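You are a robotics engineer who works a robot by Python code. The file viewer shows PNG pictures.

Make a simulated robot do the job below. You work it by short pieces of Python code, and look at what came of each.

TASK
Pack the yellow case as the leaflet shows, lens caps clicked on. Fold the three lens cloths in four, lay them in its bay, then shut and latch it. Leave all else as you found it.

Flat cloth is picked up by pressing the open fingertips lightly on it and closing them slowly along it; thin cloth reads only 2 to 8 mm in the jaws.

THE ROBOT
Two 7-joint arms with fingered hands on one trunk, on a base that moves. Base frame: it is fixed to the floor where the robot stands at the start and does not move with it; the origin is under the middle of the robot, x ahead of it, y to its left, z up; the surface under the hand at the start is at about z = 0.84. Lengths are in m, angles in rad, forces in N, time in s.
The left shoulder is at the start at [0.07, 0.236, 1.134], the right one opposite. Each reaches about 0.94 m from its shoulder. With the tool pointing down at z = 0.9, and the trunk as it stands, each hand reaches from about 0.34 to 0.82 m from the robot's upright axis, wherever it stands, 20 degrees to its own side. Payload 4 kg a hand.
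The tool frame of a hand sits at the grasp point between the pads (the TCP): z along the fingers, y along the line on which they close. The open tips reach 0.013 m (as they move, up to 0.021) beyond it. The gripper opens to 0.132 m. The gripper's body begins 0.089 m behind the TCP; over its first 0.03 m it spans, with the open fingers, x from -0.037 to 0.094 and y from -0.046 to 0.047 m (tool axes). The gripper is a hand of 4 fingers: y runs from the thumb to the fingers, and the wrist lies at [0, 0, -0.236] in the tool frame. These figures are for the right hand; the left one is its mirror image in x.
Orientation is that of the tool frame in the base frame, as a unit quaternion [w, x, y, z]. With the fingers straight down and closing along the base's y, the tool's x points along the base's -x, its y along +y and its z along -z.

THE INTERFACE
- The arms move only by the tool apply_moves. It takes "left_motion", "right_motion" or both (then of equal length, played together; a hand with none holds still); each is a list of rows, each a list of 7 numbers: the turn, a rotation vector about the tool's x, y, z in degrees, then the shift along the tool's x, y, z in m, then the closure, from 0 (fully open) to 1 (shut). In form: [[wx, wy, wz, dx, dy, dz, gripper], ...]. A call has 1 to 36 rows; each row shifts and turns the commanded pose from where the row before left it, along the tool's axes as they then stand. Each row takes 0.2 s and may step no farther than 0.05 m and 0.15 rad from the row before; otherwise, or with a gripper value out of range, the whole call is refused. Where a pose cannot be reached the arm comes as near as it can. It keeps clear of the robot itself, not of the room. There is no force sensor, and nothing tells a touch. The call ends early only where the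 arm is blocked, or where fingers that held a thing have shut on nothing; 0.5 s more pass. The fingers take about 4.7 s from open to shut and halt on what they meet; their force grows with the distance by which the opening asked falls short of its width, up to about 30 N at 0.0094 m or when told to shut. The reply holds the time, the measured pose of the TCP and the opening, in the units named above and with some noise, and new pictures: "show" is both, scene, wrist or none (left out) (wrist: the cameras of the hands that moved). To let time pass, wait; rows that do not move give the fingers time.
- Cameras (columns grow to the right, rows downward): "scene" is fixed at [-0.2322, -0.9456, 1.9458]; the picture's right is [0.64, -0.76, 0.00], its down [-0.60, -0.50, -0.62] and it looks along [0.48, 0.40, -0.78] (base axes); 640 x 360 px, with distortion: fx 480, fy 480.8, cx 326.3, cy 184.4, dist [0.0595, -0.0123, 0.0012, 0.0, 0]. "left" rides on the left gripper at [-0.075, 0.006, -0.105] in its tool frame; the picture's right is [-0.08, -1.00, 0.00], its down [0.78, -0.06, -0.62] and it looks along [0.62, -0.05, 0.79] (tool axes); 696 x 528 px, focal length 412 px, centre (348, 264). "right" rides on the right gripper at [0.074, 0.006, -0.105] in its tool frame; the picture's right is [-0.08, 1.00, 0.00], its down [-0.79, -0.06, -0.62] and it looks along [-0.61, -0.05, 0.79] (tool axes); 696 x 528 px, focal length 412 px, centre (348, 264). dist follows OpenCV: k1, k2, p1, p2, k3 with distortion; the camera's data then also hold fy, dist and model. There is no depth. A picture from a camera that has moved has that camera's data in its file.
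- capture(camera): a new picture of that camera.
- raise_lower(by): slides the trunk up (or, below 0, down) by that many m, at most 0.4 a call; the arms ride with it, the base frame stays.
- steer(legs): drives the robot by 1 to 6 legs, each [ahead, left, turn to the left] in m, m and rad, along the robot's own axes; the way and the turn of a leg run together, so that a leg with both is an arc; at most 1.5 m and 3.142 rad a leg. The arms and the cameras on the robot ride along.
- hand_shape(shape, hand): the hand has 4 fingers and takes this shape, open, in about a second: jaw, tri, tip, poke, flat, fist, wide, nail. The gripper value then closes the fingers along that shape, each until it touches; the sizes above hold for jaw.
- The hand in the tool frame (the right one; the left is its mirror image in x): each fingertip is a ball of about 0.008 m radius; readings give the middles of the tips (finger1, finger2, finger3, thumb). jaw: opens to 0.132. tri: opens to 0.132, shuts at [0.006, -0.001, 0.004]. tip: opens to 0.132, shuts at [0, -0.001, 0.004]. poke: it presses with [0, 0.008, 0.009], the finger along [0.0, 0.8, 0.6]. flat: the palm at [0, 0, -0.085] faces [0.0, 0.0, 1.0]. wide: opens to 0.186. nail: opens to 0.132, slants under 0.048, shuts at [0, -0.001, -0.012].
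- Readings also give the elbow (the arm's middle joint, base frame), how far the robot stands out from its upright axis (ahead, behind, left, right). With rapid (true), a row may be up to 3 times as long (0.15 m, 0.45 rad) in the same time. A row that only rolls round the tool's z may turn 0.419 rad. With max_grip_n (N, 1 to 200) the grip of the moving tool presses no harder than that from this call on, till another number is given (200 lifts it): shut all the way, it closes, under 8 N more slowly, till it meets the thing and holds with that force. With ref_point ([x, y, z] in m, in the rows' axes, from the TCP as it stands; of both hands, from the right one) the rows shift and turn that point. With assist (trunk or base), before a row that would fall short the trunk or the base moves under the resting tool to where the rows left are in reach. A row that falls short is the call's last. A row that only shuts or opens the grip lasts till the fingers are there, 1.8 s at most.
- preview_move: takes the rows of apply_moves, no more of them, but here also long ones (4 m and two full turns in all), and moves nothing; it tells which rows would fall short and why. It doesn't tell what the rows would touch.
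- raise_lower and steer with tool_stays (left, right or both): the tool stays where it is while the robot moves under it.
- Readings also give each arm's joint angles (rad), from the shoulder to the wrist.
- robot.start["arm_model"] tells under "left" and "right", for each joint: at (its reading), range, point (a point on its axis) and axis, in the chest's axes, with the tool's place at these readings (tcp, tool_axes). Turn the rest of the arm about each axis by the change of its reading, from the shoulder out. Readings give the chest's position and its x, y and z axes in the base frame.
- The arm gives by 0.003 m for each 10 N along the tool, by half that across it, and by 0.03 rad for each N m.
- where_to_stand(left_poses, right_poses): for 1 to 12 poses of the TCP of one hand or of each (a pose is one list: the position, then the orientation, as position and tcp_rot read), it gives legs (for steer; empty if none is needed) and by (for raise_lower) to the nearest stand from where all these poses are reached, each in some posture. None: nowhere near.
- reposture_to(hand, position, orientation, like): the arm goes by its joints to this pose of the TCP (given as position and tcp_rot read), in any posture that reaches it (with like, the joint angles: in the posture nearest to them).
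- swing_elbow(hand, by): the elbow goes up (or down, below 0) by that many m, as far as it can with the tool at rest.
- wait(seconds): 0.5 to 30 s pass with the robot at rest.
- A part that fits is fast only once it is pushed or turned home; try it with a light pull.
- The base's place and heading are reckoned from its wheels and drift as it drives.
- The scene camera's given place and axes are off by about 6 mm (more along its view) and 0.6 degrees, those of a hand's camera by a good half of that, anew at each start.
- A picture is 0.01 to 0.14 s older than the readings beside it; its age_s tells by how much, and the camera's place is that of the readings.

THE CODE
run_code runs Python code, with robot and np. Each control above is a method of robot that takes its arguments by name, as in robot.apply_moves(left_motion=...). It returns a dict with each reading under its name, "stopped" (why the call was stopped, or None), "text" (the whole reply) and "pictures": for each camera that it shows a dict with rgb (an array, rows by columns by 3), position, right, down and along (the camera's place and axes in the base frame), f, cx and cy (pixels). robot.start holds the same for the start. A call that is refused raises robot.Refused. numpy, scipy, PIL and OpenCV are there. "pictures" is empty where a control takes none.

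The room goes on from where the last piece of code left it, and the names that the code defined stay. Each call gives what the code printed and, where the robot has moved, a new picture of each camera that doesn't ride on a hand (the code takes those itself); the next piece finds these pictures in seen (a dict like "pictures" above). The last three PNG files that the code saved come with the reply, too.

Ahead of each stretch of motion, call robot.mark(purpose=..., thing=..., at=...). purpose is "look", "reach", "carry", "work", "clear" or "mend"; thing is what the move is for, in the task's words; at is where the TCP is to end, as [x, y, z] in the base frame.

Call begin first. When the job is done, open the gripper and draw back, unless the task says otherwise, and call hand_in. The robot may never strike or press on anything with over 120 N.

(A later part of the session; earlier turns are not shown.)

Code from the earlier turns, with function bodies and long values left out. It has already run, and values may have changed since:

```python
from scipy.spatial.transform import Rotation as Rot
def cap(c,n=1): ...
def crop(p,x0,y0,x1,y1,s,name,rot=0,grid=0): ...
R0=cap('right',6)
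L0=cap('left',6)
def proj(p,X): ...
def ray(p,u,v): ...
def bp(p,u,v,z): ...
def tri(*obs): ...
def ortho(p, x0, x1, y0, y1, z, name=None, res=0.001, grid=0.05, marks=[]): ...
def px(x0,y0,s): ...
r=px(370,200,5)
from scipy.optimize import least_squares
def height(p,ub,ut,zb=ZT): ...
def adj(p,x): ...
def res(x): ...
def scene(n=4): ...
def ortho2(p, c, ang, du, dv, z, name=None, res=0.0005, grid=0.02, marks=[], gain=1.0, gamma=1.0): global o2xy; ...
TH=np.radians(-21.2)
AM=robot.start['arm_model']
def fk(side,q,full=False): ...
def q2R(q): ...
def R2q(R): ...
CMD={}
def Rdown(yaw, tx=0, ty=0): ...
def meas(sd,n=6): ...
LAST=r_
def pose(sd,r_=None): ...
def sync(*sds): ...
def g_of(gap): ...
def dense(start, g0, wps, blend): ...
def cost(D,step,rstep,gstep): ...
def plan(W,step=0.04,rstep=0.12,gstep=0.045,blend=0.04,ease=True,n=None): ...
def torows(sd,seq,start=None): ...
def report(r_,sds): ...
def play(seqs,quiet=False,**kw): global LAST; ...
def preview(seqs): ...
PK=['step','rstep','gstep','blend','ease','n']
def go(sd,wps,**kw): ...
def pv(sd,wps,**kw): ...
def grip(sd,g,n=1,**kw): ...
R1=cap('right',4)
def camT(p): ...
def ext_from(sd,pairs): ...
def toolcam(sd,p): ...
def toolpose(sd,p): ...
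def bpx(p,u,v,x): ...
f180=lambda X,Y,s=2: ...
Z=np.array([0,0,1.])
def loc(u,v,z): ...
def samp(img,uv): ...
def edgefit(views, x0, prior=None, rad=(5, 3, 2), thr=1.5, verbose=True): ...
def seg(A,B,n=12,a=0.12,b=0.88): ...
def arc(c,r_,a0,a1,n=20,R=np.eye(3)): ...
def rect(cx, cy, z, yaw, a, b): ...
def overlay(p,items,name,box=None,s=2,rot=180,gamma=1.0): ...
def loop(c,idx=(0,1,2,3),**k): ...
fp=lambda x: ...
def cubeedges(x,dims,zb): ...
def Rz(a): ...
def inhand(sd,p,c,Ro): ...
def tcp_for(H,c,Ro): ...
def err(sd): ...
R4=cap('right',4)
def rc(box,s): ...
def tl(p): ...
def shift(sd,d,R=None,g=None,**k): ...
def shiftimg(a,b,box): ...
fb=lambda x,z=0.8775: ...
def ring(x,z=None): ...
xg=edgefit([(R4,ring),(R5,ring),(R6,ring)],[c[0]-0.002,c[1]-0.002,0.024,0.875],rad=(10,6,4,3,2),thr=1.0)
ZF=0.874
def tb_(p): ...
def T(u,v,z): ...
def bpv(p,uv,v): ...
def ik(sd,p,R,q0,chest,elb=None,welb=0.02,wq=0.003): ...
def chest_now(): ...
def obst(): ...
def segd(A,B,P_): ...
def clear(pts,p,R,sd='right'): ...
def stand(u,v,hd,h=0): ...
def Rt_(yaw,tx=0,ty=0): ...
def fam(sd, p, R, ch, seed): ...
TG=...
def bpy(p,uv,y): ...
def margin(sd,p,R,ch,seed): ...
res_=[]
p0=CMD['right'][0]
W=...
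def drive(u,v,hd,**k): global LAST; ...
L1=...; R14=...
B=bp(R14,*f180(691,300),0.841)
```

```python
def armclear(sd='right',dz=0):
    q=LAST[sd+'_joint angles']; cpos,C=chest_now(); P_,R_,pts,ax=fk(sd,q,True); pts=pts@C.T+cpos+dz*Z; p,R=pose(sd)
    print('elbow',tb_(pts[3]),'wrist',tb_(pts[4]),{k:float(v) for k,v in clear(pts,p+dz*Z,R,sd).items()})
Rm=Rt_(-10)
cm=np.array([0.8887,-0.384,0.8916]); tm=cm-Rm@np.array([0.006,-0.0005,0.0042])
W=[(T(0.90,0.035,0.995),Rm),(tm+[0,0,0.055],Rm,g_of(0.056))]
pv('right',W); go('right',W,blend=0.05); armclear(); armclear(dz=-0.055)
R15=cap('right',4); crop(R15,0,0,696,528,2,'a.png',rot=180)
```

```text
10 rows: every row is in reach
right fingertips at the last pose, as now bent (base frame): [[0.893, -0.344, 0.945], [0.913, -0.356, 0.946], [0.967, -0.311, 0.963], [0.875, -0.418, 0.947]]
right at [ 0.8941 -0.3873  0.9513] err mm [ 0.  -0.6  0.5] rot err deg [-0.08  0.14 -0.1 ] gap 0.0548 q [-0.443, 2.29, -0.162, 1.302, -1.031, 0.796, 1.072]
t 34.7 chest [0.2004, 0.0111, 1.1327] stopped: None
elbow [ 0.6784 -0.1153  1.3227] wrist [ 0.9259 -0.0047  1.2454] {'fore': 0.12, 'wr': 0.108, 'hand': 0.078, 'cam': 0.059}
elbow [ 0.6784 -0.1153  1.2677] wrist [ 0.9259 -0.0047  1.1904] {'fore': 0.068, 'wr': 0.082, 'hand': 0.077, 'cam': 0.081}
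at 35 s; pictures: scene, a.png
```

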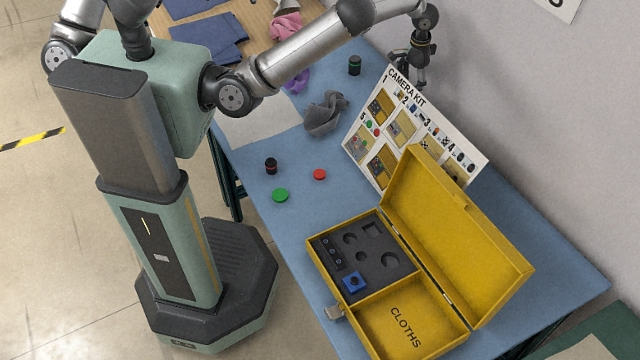

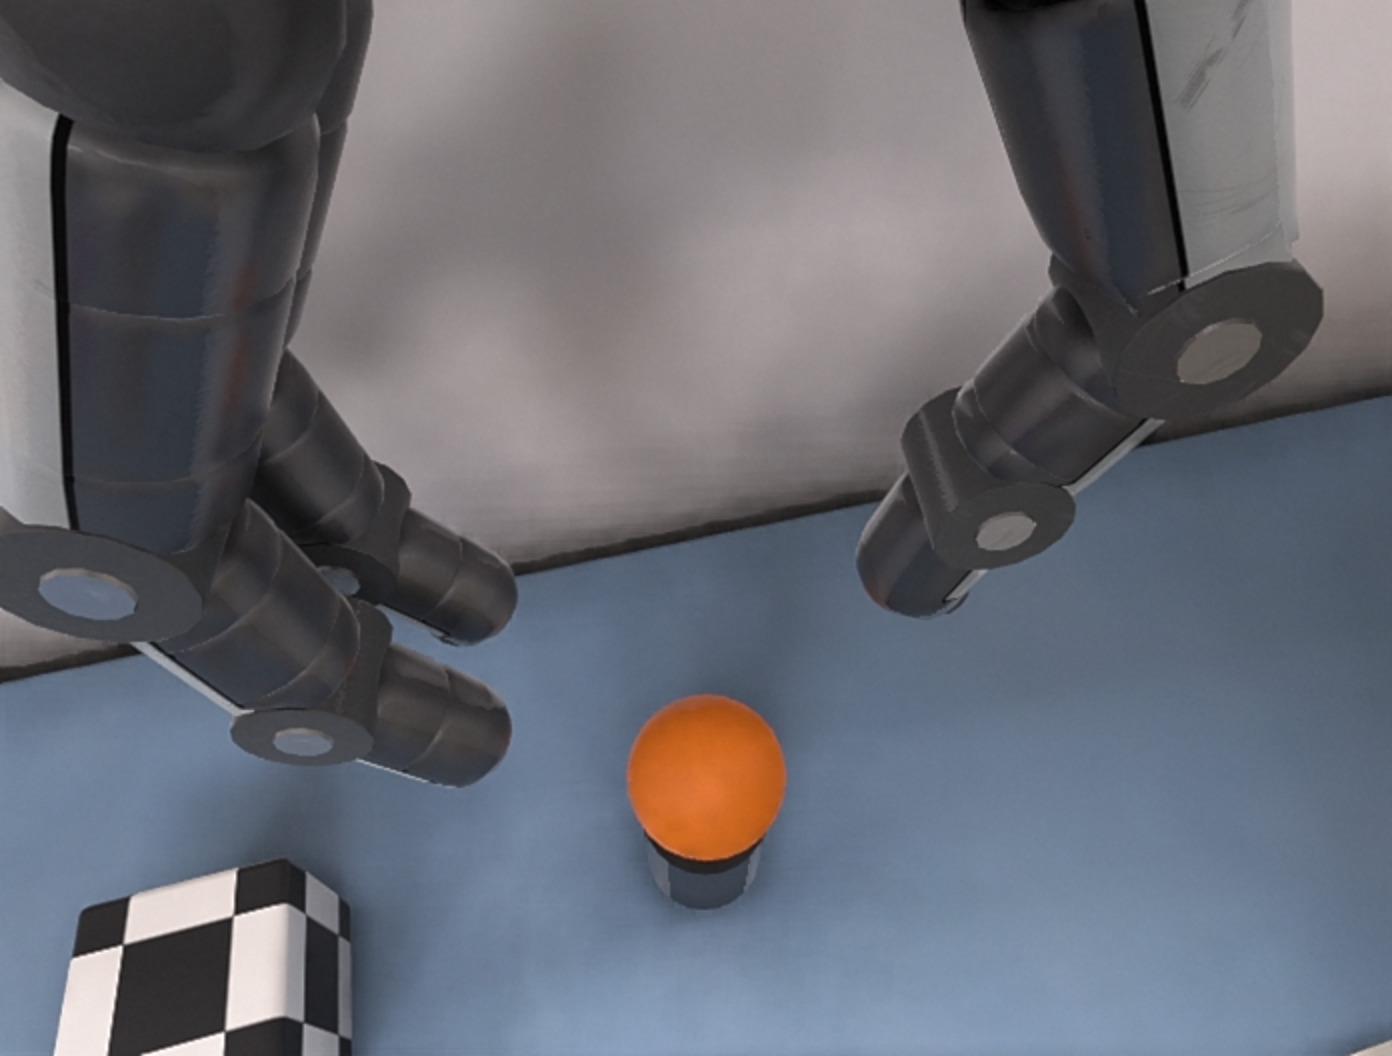

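```python
cm,e_=tri((R15,*f180(707,777)),(R14,*f180(692,214))); print(cm,e_)
cm=bp(R15,*f180(707,777),cm[2]); print(cm)
print('base',bp(R15,*f180(705,910),0.841))
tm=cm-Rm@np.array([0.006,-0.0005,0.0046])
go('right',[(tm-err('right'),Rm,g_of(0.046))],step=0.02)
grip('right',g_of(0.010),max_grip_n=10); print(LAST['right_fingertips']); armclear()
R16=cap('right',4); crop(R16,0,0,696,528,2,'a.png',rot=180)
```

```text
[ 0.8821 -0.3813  0.8957] [0.00106653903403166, 0.0010665390340315127]
[ 0.8815 -0.3822  0.8957]
base [ 0.8718 -0.3752  0.841 ]
right at [ 0.8873 -0.3837  0.8998] err mm [ 0.4  0.6 -0. ] rot err deg [-0.11  0.03 -0.1 ] gap 0.0458 q [-0.468, 2.208, -0.133, 1.372, -0.984, 0.675, 1.127]
t 35.9 chest [0.2004, 0.011, 1.1327] stopped: None
right at [ 0.8875 -0.3842  0.9   ] err mm [0.6 0.1 0.2] rot err deg [-0.11  0.03 -0.1 ] gap 0.027 q [-0.468, 2.208, -0.134, 1.372, -0.984, 0.677, 1.126]
t 37.2 chest [0.2005, 0.0109, 1.1326] stopped: None
[[0.0228, 0.0152, 0.0031], [0.0001, 0.022, 0.0052], [-0.024, 0.0958, -0.0063], [0.0004, -0.0208, 0.0036]]
elbow [ 0.6876 -0.1307  1.2999] wrist [ 0.9222 -0.0106  1.1997] {'fore': 0.079, 'wr': 0.078, 'hand': 0.07, 'cam': 0.074}
at 37 s; pictures: scene, a.png
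```

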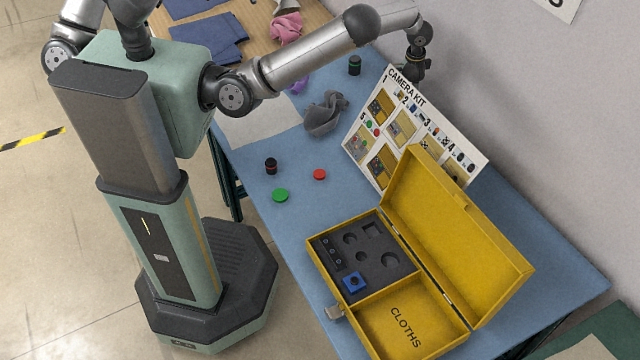

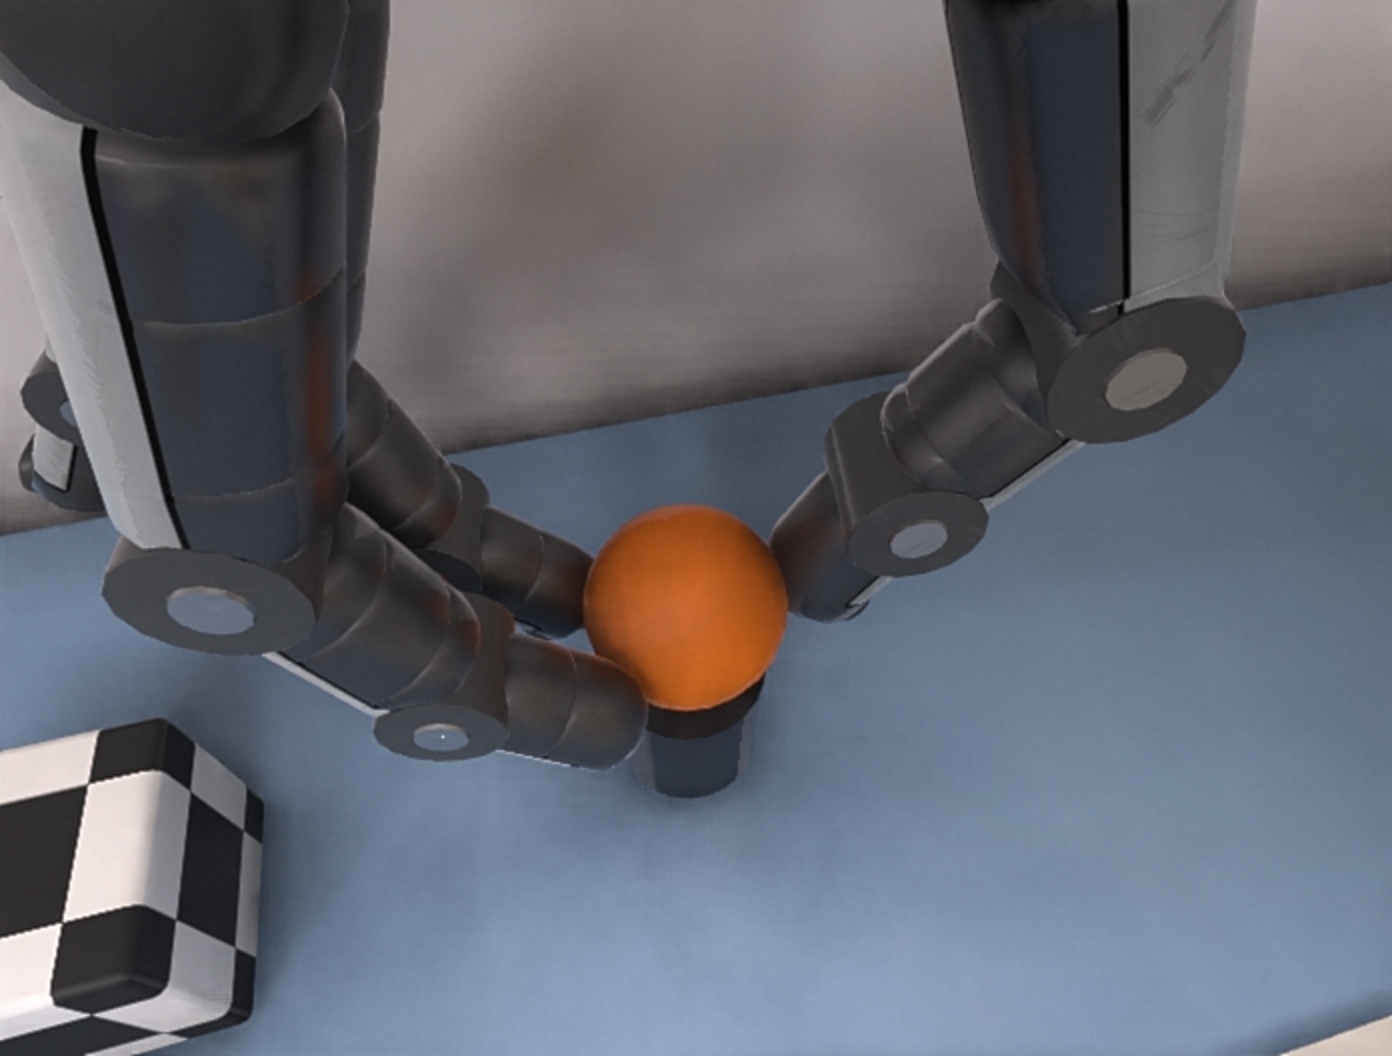

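```python
print('checker pts',[ (tb_(t[0]),t[1]) for t in [tri((R15,*f180(305,913)),(R16,*f180(190,789))),tri((R15,*f180(233,916)),(R16,*f180(89,783))),tri((R15,*f180(226,1030)),(R16,*f180(63,921)))]])
robot.mark(purpose='carry',thing='orange marker',at=list(T(0.525,-0.47,0.91)))
p0=CMD['right'][0]
W=[(p0+[0,0,0.035],None),(T(0.89,0.035,0.995),None),(T(0.70,0.025,1.0),None),(T(0.67,-0.18,1.0),None),(T(0.56,-0.31,0.995),None),(T(0.545,-0.425,0.975),Rt_(-10))]
pv('right',W); go('right',W,blend=0.06); armclear()
R17=cap('right',4); crop(R17,0,0,696,528,2,'a.png',rot=180); print(LAST['right_fingertips'])
```

```text
checker pts [(array([0.9616, 0.0478, 0.8724]), [0.00012802193844595698, 0.00012802193844620752]), (array([0.9614, 0.0578, 0.882 ]), [0.00017567862784236907, 0.00017567862784236907]), (array([0.9414, 0.0575, 0.8821]), [6.303979388964102e-05, 6.303979388953039e-05])]
22 rows: right hand would fall short: row 15, 16, 17, 18, 19, 20, 21, 22 (row 15: joint 2, 5 at its end (1 is at the shoulder); short by 0.025 m and 0.0 rad; another posture of the arm reaches the last pose; with assist the robot looks for a place from which the rows are in reach)
right fingertips at the last pose, as now bent (base frame): [[0.343, -0.569, 0.971], [0.366, -0.575, 0.969], [0.423, -0.524, 0.98], [0.344, -0.611, 0.971]]
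right at [ 0.5497 -0.4075  0.9986] err mm [195.3 185.8  23.6] rot err deg [-0.11  0.03  0.12] gap 0.0235 q [0.977, 2.564, -0.822, 2.349, -1.461, 0.609, 1.011]
t 40.7 chest [0.199, 0.0111, 1.1334] stopped: None
elbow [ 0.4027 -0.3299  1.307 ] wrist [ 0.6222 -0.1529  1.3009] {'fore': 0.242, 'wr': 0.18, 'hand': 0.079, 'cam': 0.197}
[[0.0226, 0.0146, 0.0043], [0.0, 0.021, 0.005], [-0.0228, 0.0772, 0.004], [0.0, -0.022, 0.0036]]
at 41 s; pictures: scene, a.png
```

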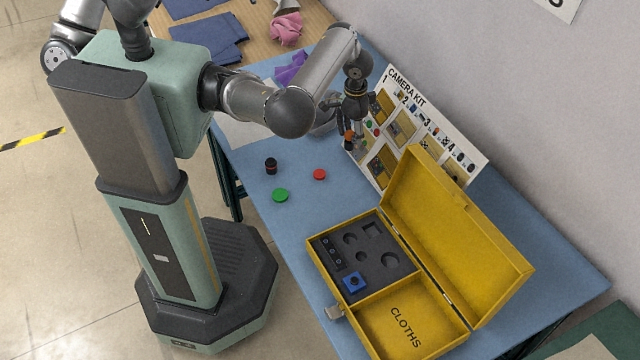

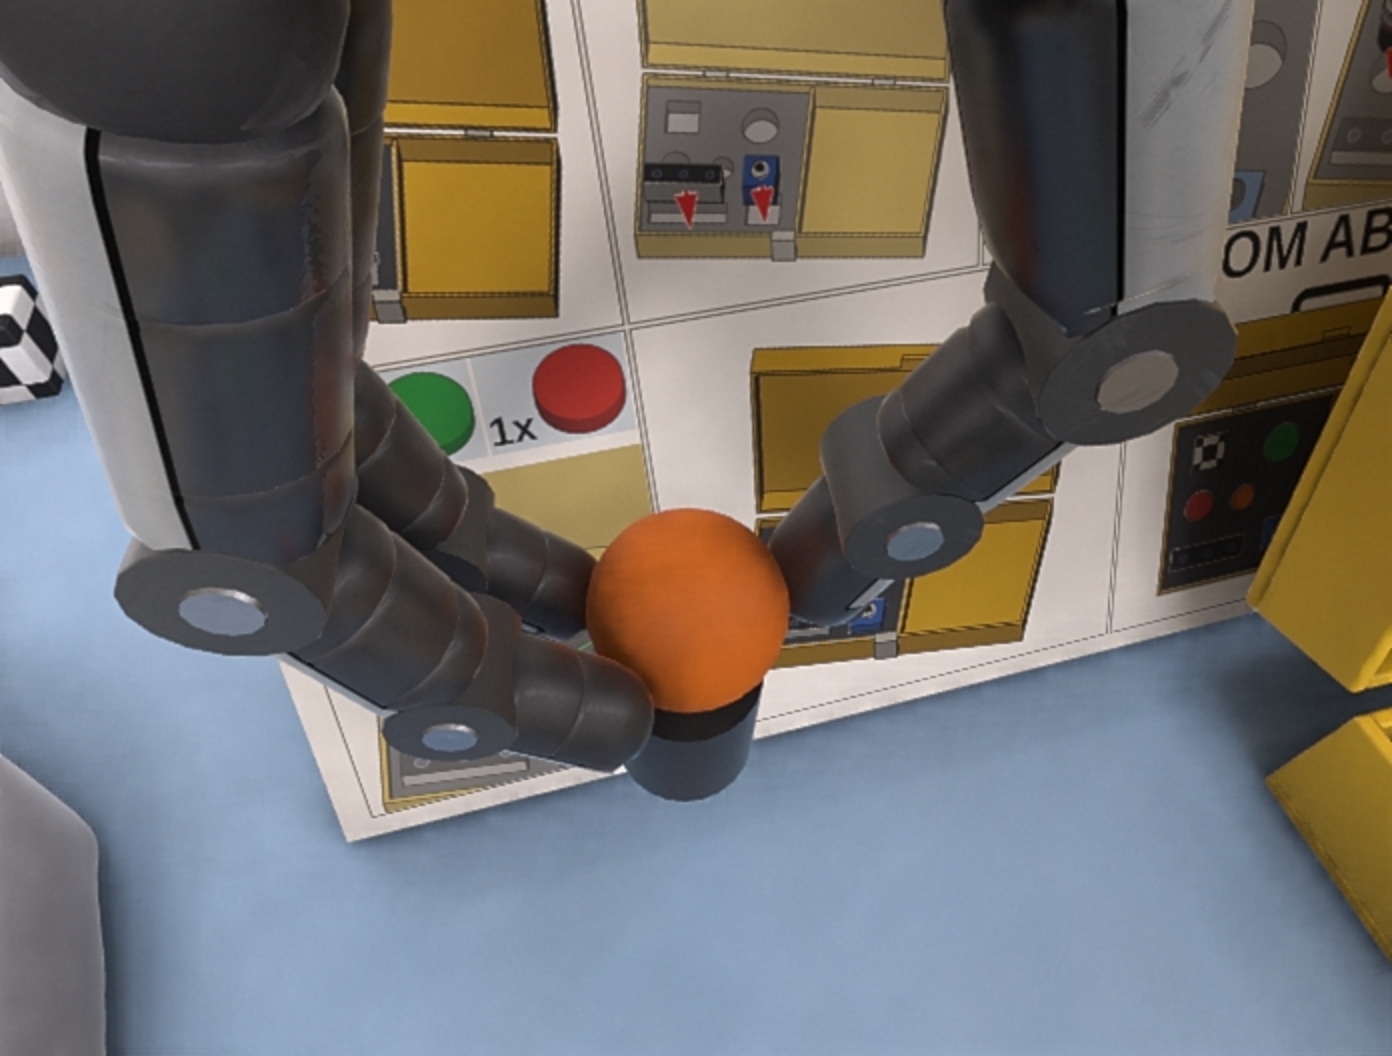

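```python
print(LAST['text'][:600])
sync('right'); print(tb_(CMD['right'][0]))
cpos,C=chest_now()
path=[(0.66,-0.18),(0.62,-0.245),(0.56,-0.31),(0.55,-0.37),(0.545,-0.425),(0.525,-0.47)]
for h in (0,0.05,0.1,0.15):
    for z in (0.99,0.96):
        q=LAST['right_joint angles']; ms=[]
        for u,v in path:
            m,q=margin('right',T(u,v,z),Rt_(-10),(cpos+h*Z,C),q); ms.append(m)
        print(h,z,np.round(ms,2),np.round(q,2))
    print('   far/pockets',np.round([margin('right',p,Rt_(y),(cpos+h*Z,C),[-0.5,2.2,0,1.2,-1.,0.7,1.3] if 'pock' not in nm else [1.0,2.3,-1.9,1.9,-0.8,0.5,0.3])[0] for nm,p,y in TG],2))
```

```text
t: 40.7
left_position: [0.7156, 0.2326, 1.087]
left_tcp_rot: [0.001, -0.228, 0.974, 0.002]
left_finger_gap: 0.1319
left_shape: jaw
left_fingertips: [[-0.0229, 0.0735, 0.005], [-0.0002, 0.0742, 0.0047], [0.0235, 0.0743, 0.0051], [0.0, -0.0763, 0.004]]
left_joint angles: [2.407, -0.161, -2.222, 1.122, -1.288, 1.065, -1.988]
left_elbow: [0.407, 0.288, 1.3729]
right_position: [0.5497, -0.4075, 0.9986]
right_tcp_rot: [0.0, 0.27, 0.963, 0.001]
right_finger_gap: 0.0235
right_shape: tri
right_fingertips: [[0.0226, 0.0146, 0.0043], [0.0, 0.021, 0.005], [-0.0228, 0.0772, 0.004], [0.0, -0.022, 0.0036]]
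r
[ 0.6599 -0.1811  0.9986]
0 0.99 [-0.06 -0.23 -0.45 -0.46 -0.41  0.05] [-0.08  2.51 -2.46  1.83  0.79  0.78  0.8 ]
0 0.96 [-0.02 -0.21 -0.42 -0.44 -0.39  0.06] [-0.14  2.38 -2.5   1.83  0.92  0.66  0.84]
   far/pockets [0.4  0.33 0.09 0.1  0.33 0.21]
0.05 0.99 [ 0.   -0.19 -0.41 -0.41  0.18  0.08] [-0.13  2.35 -2.49  1.84  0.9   0.62  0.82]
0.05 0.96 [ 0.04 -0.15 -0.37 -0.38  0.23  0.1 ] [-0.11  2.3  -2.46  1.86  0.86  0.56  0.8 ]
   far/pockets [0.4  0.29 0.1  0.14 0.4  0.23]
0.1 0.99 [ 0.07 -0.13 -0.35  0.29  0.26  0.12] [-0.08  2.28 -2.45  1.86  0.82  0.52  0.79]
0.1 0.96 [ 0.09 -0.08  0.18  0.34  0.32  0.11] [-0.27  2.06 -2.45  1.82  1.09  0.37  0.89]
   far/pockets [0.4  0.18 0.03 0.15 0.4  0.24]
0.15 0.99 [ 0.1  -0.05  0.18  0.36  0.37  0.15] [-0.35  1.99 -2.41  1.81  1.14  0.3   0.92]
0.15 0.96 [0.13 0.06 0.2  0.38 0.4  0.26] [-0.48  1.89 -2.31  1.78  1.19  0.21  0.95]
   far/pockets [ 0.25  0.05 -0.07  0.13  0.4   0.23]
at 41 s; pictures: none, as the robot has not moved
```

```python
def go(sd,wps,check=True,**kw):
    W={sd:wps} if isinstance(sd,str) else {'left':wps[0],'right':wps[1]}
    s_=plan(W,**{k:v for k,v in kw.items() if k in PK})
    if check:
        t=preview(s_)
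        if 'every row is in reach' not in t: raise RuntimeError('not moved: '+t)
    r_=play(s_,**{k:v for k,v in kw.items() if k not in PK})
    for k in W:
        if np.linalg.norm(err(k))>0.02: print('FELL SHORT',k,r_['text'][-400:]); sync(k); raise RuntimeError('short')
    return r_
def turn(hd):
    global LAST
    x,y,h=LAST['robot x, y, heading']
    r_=robot.steer(legs=[[0,0,float(TH+np.radians(hd)-h)]]); LAST=r_; sync()
    x,y,h=r_['robot x, y, heading']; print('now',tb_(np.array([x,y,0])),np.degrees(h-TH),r_['stopped'])
    for sd in ('left','right'): print(sd,tb_(pose(sd)[0]),r_[sd+'_joint angles'])
turn(14)
pv('right',[(T(0.535,-0.425,0.975),Rt_(-10))])
R18=cap('right',4); crop(R18,0,0,696,528,2,'a.png',rot=180); print(LAST['right_fingertips'])
```

```text
now [0.1781 0.0813 0.    ] 13.694252883786216 None
left [0.7324 0.184  1.0879] [2.409, -0.161, -2.224, 1.122, -1.29, 1.066, -1.988]
right [ 0.4317 -0.4053  0.9982] [0.977, 2.564, -0.822, 2.349, -1.461, 0.607, 1.009]
6 rows: every row is in reach
right fingertips at the last pose, as now bent (base frame): [[0.333, -0.564, 0.971], [0.357, -0.57, 0.969], [0.405, -0.535, 0.971], [0.334, -0.608, 0.971]]
[[0.0226, 0.0146, 0.0043], [0.0003, 0.0222, 0.0064], [-0.0228, 0.0772, 0.004], [0.0004, -0.0224, 0.0046]]
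at 43 s; pictures: scene, a.png
```

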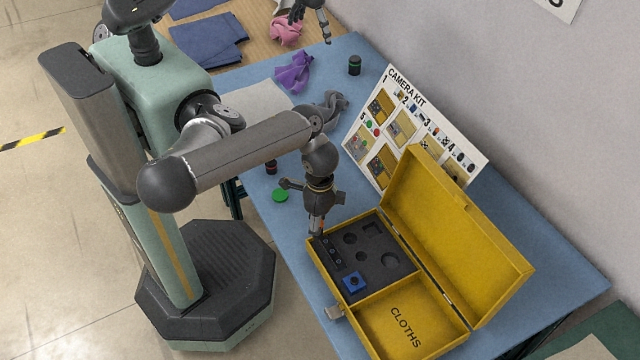

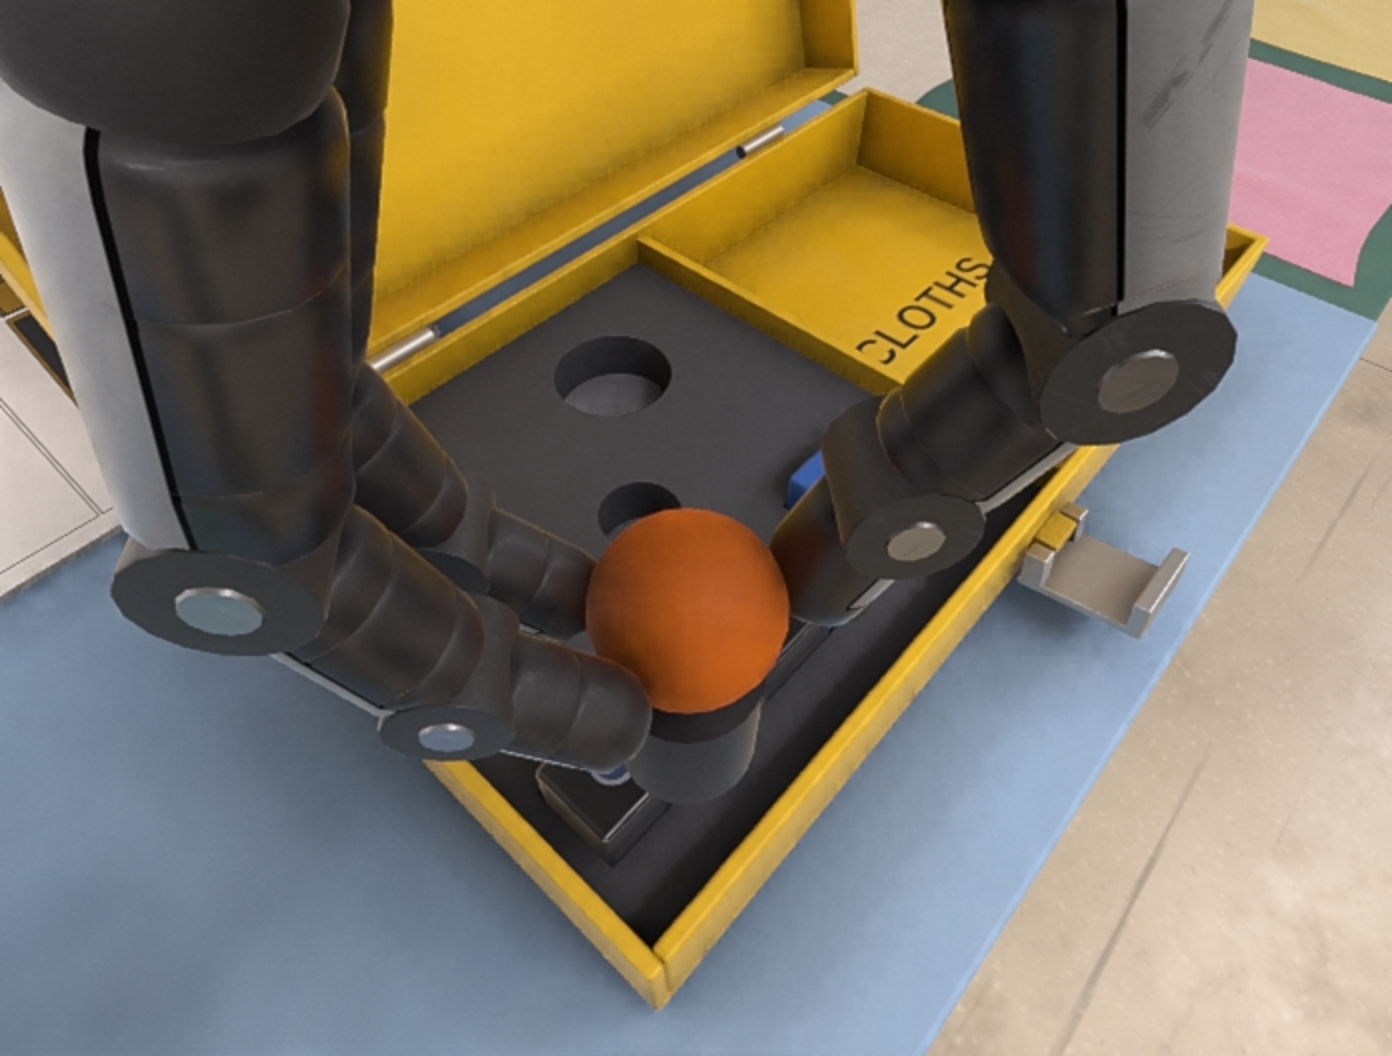

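```python
c=bp(R18,*f180(612,375),ZF)
xg2=edgefit([(R18,lambda x:ring(x,ZF))],[c[0],c[1],0.024],rad=(6,4,3,2),thr=1.0); print('green',tb_(np.array([xg2[0],xg2[1],0])))
xg1=edgefit([(R4,lambda x:ring(x,ZF))],xg[:3],rad=(6,4,3,2),thr=1.0); print('green before',tb_(np.array([xg1[0],xg1[1],0])))
c=bp(R18,*f180(640,515),ZF)
xm=edgefit([(R18,lambda x:arc([x[0],x[1],ZF],0.0153,-64-55,-64+100,20))],[c[0],c[1]],rad=(6,4,3,2),thr=1.0); print('marker pocket',tb_(np.array([xm[0],xm[1],0])))
print('corner',tb_(bp(R18,*f180(638,262),ZF)),tb_(bp(R4,*f180(783,221),ZF)))
def sphere_outline(p,c,r_,a0,a1,n=24):
    d=np.array(c)-p['position']; L=np.linalg.norm(d); d/=L
    a=p['right']-d*(d@p['right']); a/=np.linalg.norm(a); b=np.cross(d,a)
    return arc(np.array(c)-d*r_*r_/L,r_*np.sqrt(1-r_*r_/L/L),a0,a1,n,np.array([a,b,d]).T)
T18=toolcam('right',R18)
c0=bp(T18,*f180(688,610),0.005)
xs=edgefit([(T18,lambda x:sphere_outline(T18,x[:3],0.016,0,350,36))],c0)
print('ball at hover R15:',edgefit([(R15,lambda x:sphere_outline(R15,x[:3],x[3],0,350,36)),(R14,lambda x:sphere_outline(R14,x[:3]+np.array([0,0,0]),x[3],0,350,36))],list(cm)+[0.016],rad=(5,3)))
fb=lambda x:arc([x[0],x[1],xs[2]+0.0506],0.01375,-60,60,16)
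xb=edgefit([(T18,fb)],xs[:2],rad=(6,4,2),thr=0.8)
overlay(T18,[sphere_outline(T18,xs,0.016,0,350,36),fb(xb)],'a.png',box=(280,100,420,300),s=5,gamma=0.6)
```

```text
fit [ 0.3519 -0.696   0.0242] rms 0.22 n [36]
green [ 0.5798 -0.5216  0.    ]
fit [ 0.3594 -0.6927  0.0244] rms 0.29 n [36]
green before [ 0.5855 -0.5158  0.    ]
fit [ 0.3121 -0.631 ] rms 0.18 n [20]
marker pocket [ 0.5192 -0.4754  0.    ]
corner [ 0.6268 -0.585   0.874 ] [ 0.634  -0.5789  0.874 ]
fit [0.0053 0.0009 0.0064] rms 0.39 n [35]
fit [ 0.8823 -0.3824  0.8949  0.0158] rms 1.01 n [36, 36]
ball at hover R15: [ 0.8823 -0.3824  0.8949  0.0158]
fit [0.0047 0.0013] rms 0.18 n [16]
at 43 s; pictures: a.png
```

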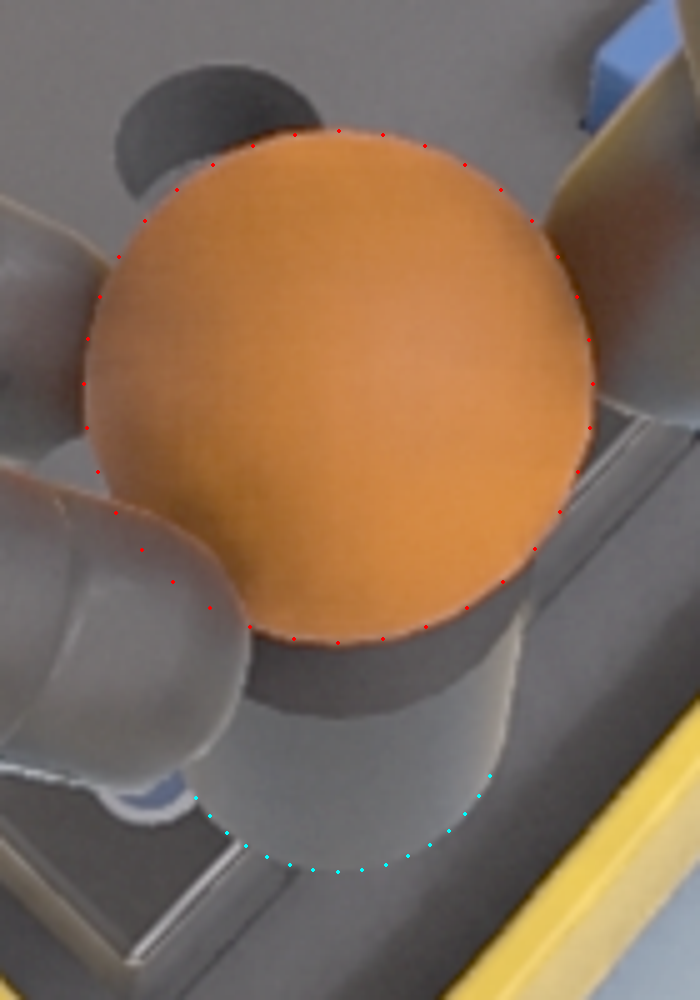

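```python
hb=np.array([0.0050,0.0012,0.0570])
Rm2=Rt_(-35)
pt=np.array([xm[0],xm[1],ZF+0.008])-Rm2@hb
e=np.array([-0.001,0.0005,0.0005])
go('right',[(pt-e+[-0.008,0.005,0.035],Rm2),(pt-e,Rm2)],step=0.03,blend=0.02)
R19=cap('right',4); P_,R_=toolpose('right',R19); cb_=P_+R_@hb; print('bottom',cb_)
overlay(R19,[arc([xm[0],xm[1],ZF],0.0153,0,350,36),arc(cb_,0.01375,0,350,36)],'a.png',box=(270,80,430,280),s=5,gamma=0.6)
crop(R19,0,0,696,528,2,'b.png',rot=180)
```

```text
right at [ 0.3147 -0.6357  0.9385] err mm [-0.2  0.6 -0. ] rot err deg [0.36 0.2  0.16] gap 0.0235 q [0.682, 2.328, -0.935, 2.007, -1.236, 0.463, 0.799]
t 44.7 chest [0.1979, 0.0093, 1.1335] stopped: None
bottom [ 0.3129 -0.6321  0.8815]
at 45 s; pictures: scene, a.png, b.png
```

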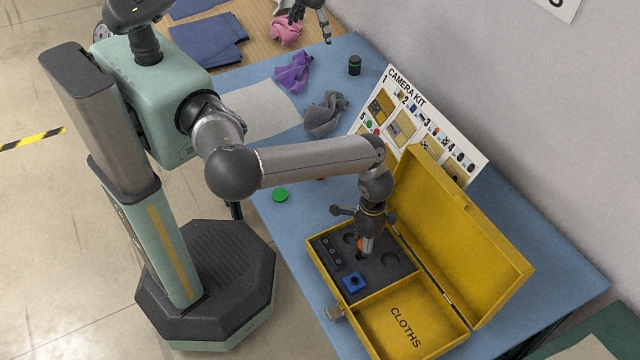

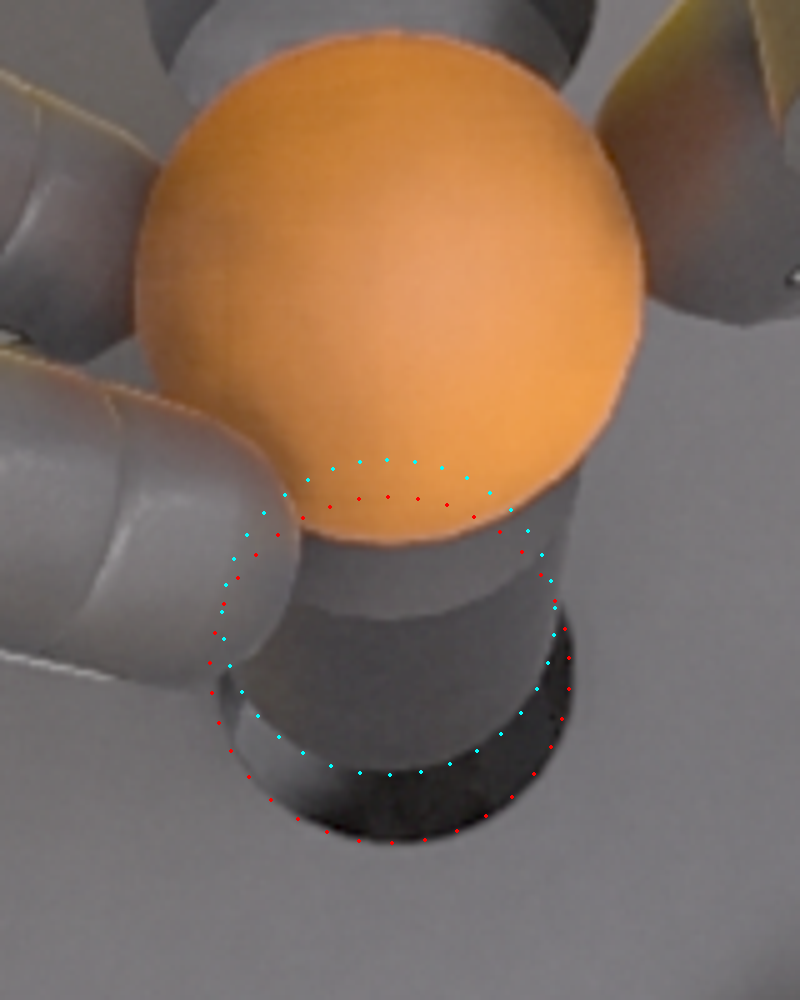

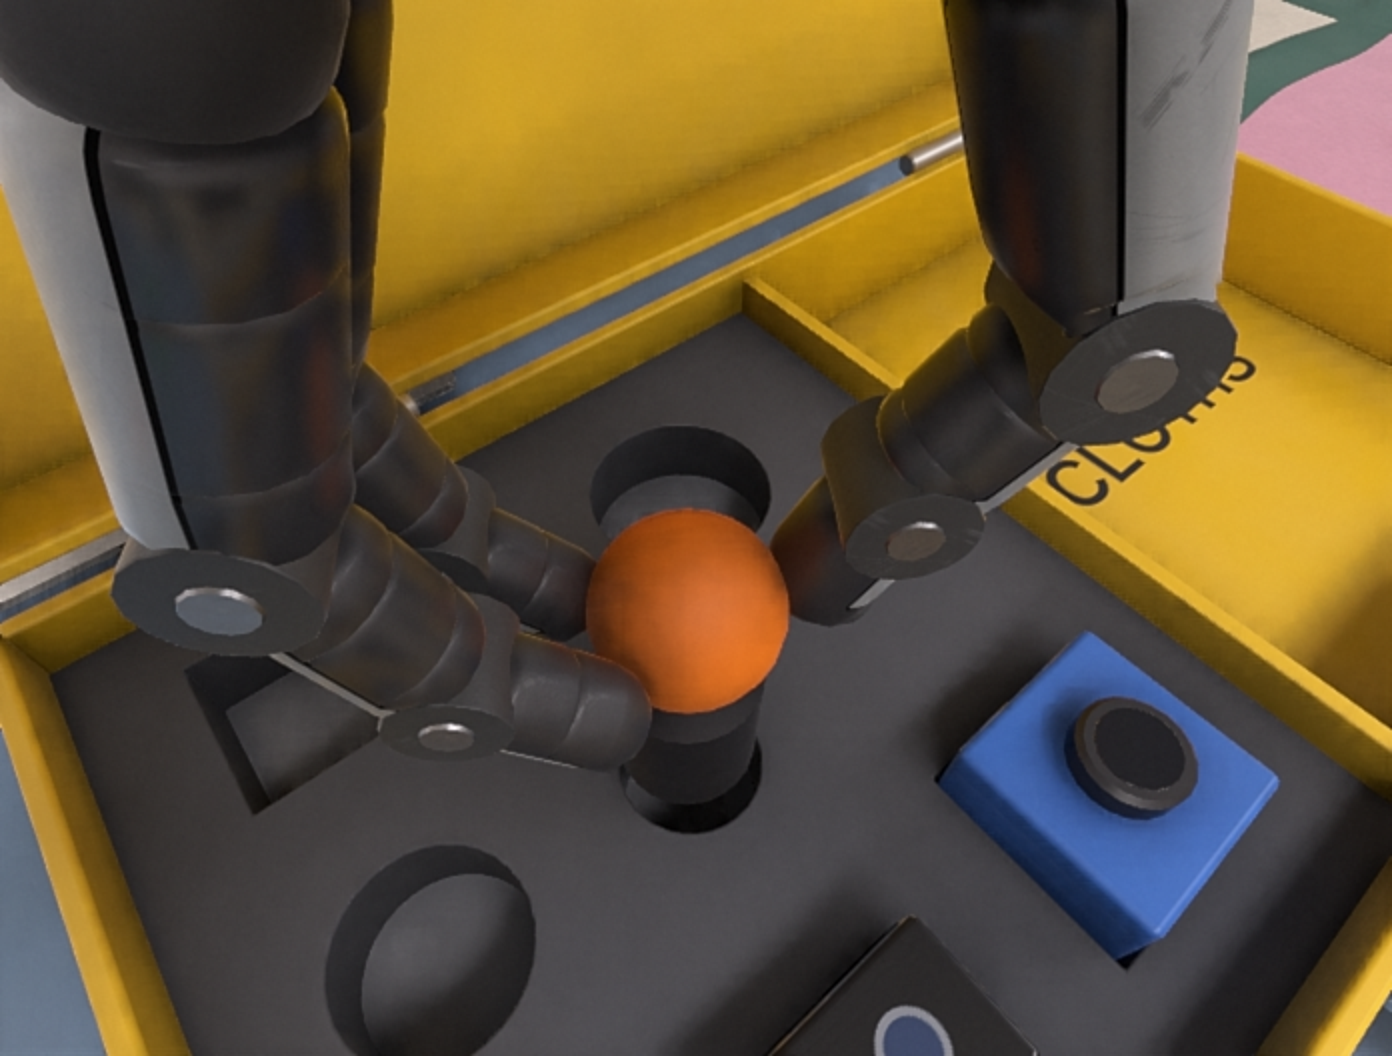

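```python
xm2=edgefit([(R19,lambda x:arc([x[0],x[1],ZF],0.0153,124-80,124+85,20))],xm,rad=(4,3,2),thr=1.0)
d=np.array([xm2[0]-cb_[0],xm2[1]-cb_[1],0]); print(d)
p0=CMD['right'][0]
go('right',[(p0+d-0.003*Z,None),(p0+d-0.015*Z,None)],step=0.005,ease=False,blend=0.001)
R20=cap('right',3); sh=shiftimg(R19,R20,(305,150,395,275)); print(sh,LAST['right_fingertips'])
if np.abs(sh).max()<1.0:
    shift('right',[0,0,-0.0125],step=0.0065,ease=False)
    R20=cap('right',3); print(shiftimg(R19,R20,(305,150,395,275)),LAST['right_fingertips'])
crop(R20,0,0,696,528,2,'b.png',rot=180)
```

```text
fit [ 0.3117 -0.6311] rms 0.29 n [20]
[-0.0012  0.001   0.    ]
right at [ 0.3141 -0.6351  0.9237] err mm [0.4 0.2 0.2] rot err deg [0.36 0.2  0.16] gap 0.0235 q [0.693, 2.313, -0.972, 2.018, -1.211, 0.431, 0.81]
t 45.8 chest [0.198, 0.0091, 1.1335] stopped: None
[0.07 0.55] [[0.0226, 0.0146, 0.0043], [0.0003, 0.0222, 0.0064], [-0.0228, 0.0772, 0.004], [0.0004, -0.0224, 0.0046]]
right at [ 0.3137 -0.6351  0.9109] err mm [-0.   0.2 -0.1] rot err deg [0.36 0.2  0.26] gap 0.0235 q [0.7, 2.297, -1.004, 2.023, -1.19, 0.403, 0.817]
t 46.6 chest [0.198, 0.0091, 1.1335] stopped: None
[-0.13  0.67] [[0.0226, 0.0146, 0.0043], [0.0003, 0.0222, 0.0064], [-0.0228, 0.0772, 0.004], [0.0004, -0.0224, 0.0046]]
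at 47 s; pictures: scene, b.png
```

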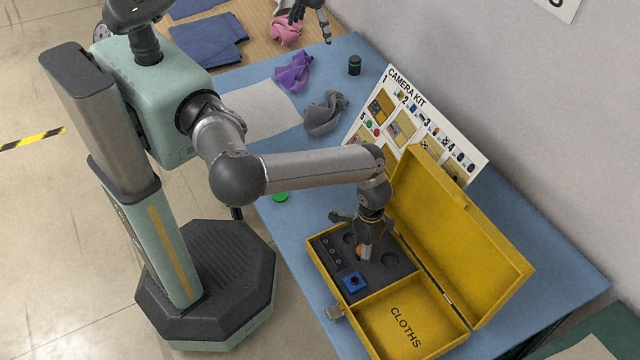

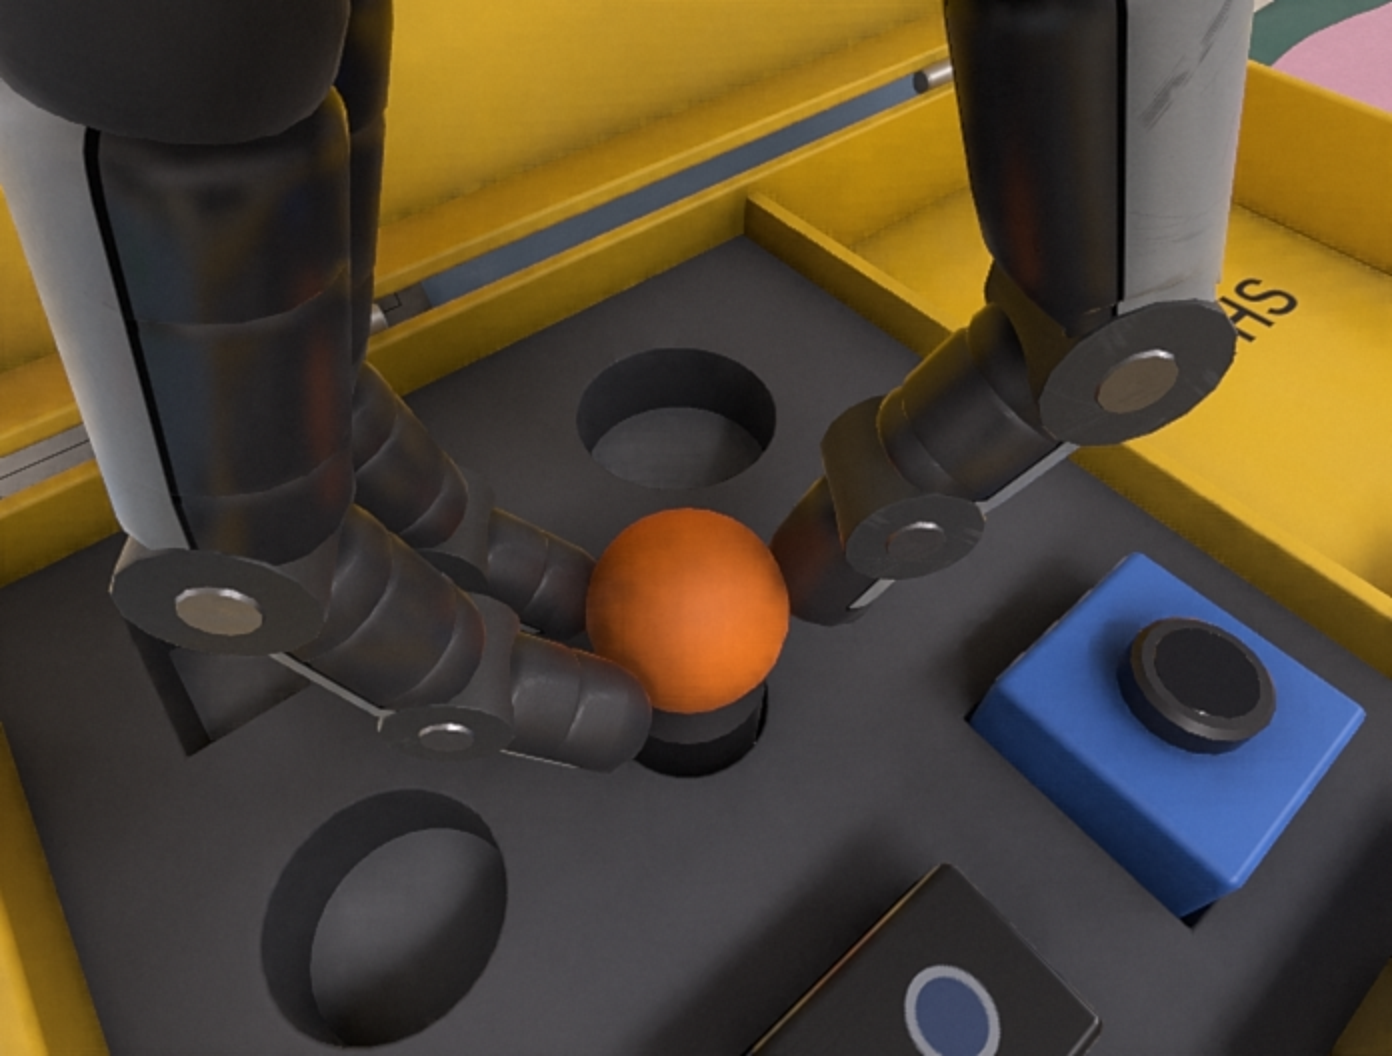

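```python
robot.mark(purpose='clear',thing='orange marker',at=list(CMD['right'][0]+[0,0,0.04]))
grip('right',g_of(0.045)); R21=cap('right',3); print(shiftimg(R20,R21,(310,180,395,275)),LAST['right_fingertips'])
crop(R21,0,0,696,528,2,'b.png',rot=180)
p0=CMD['right'][0]
robot.mark(purpose='reach',thing='checker cube',at=list(T(0.955,0.07,0.88)))
go('right',[(p0+[0,0,0.04],None),(T(0.53,-0.42,0.98),None),(T(0.56,-0.30,0.98),Rt_(-36),g_of(0.06))],blend=0.025)
turn(47)
R22=cap('right',3); crop(R22,0,0,696,528,2,'a.png',rot=180)
```

```text
right at [ 0.3137 -0.635   0.9112] err mm [-0.   0.3  0.2] rot err deg [0.26 0.25 0.16] gap 0.0435 q [0.7, 2.297, -1.004, 2.023, -1.19, 0.405, 0.817]
t 48.2 chest [0.1979, 0.0093, 1.1335] stopped: None
[ 0.92 -0.61] [[0.023, 0.0303, 0.0059], [-0.0002, 0.0301, 0.0054], [-0.0231, 0.0999, -0.0098], [-0.0001, -0.0325, 0.0041]]
right at [ 0.4141 -0.482   0.9801] err mm [0.5 0.2 0.1] rot err deg [0.41 0.04 0.19] gap 0.0592 q [0.485, 2.278, -0.349, 2.363, -1.257, 0.579, 1.456]
t 50.1 chest [0.1984, 0.0097, 1.1339] stopped: None
now [0.1754 0.0791 0.    ] 47.26957967845246 None
left [0.5823 0.4756 1.0876] [2.409, -0.155, -2.215, 1.129, -1.29, 1.059, -1.983]
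right [ 0.7074 -0.0222  0.9803] [0.487, 2.278, -0.353, 2.363, -1.255, 0.581, 1.454]
at 52 s; pictures: scene, b.png, a.png
```

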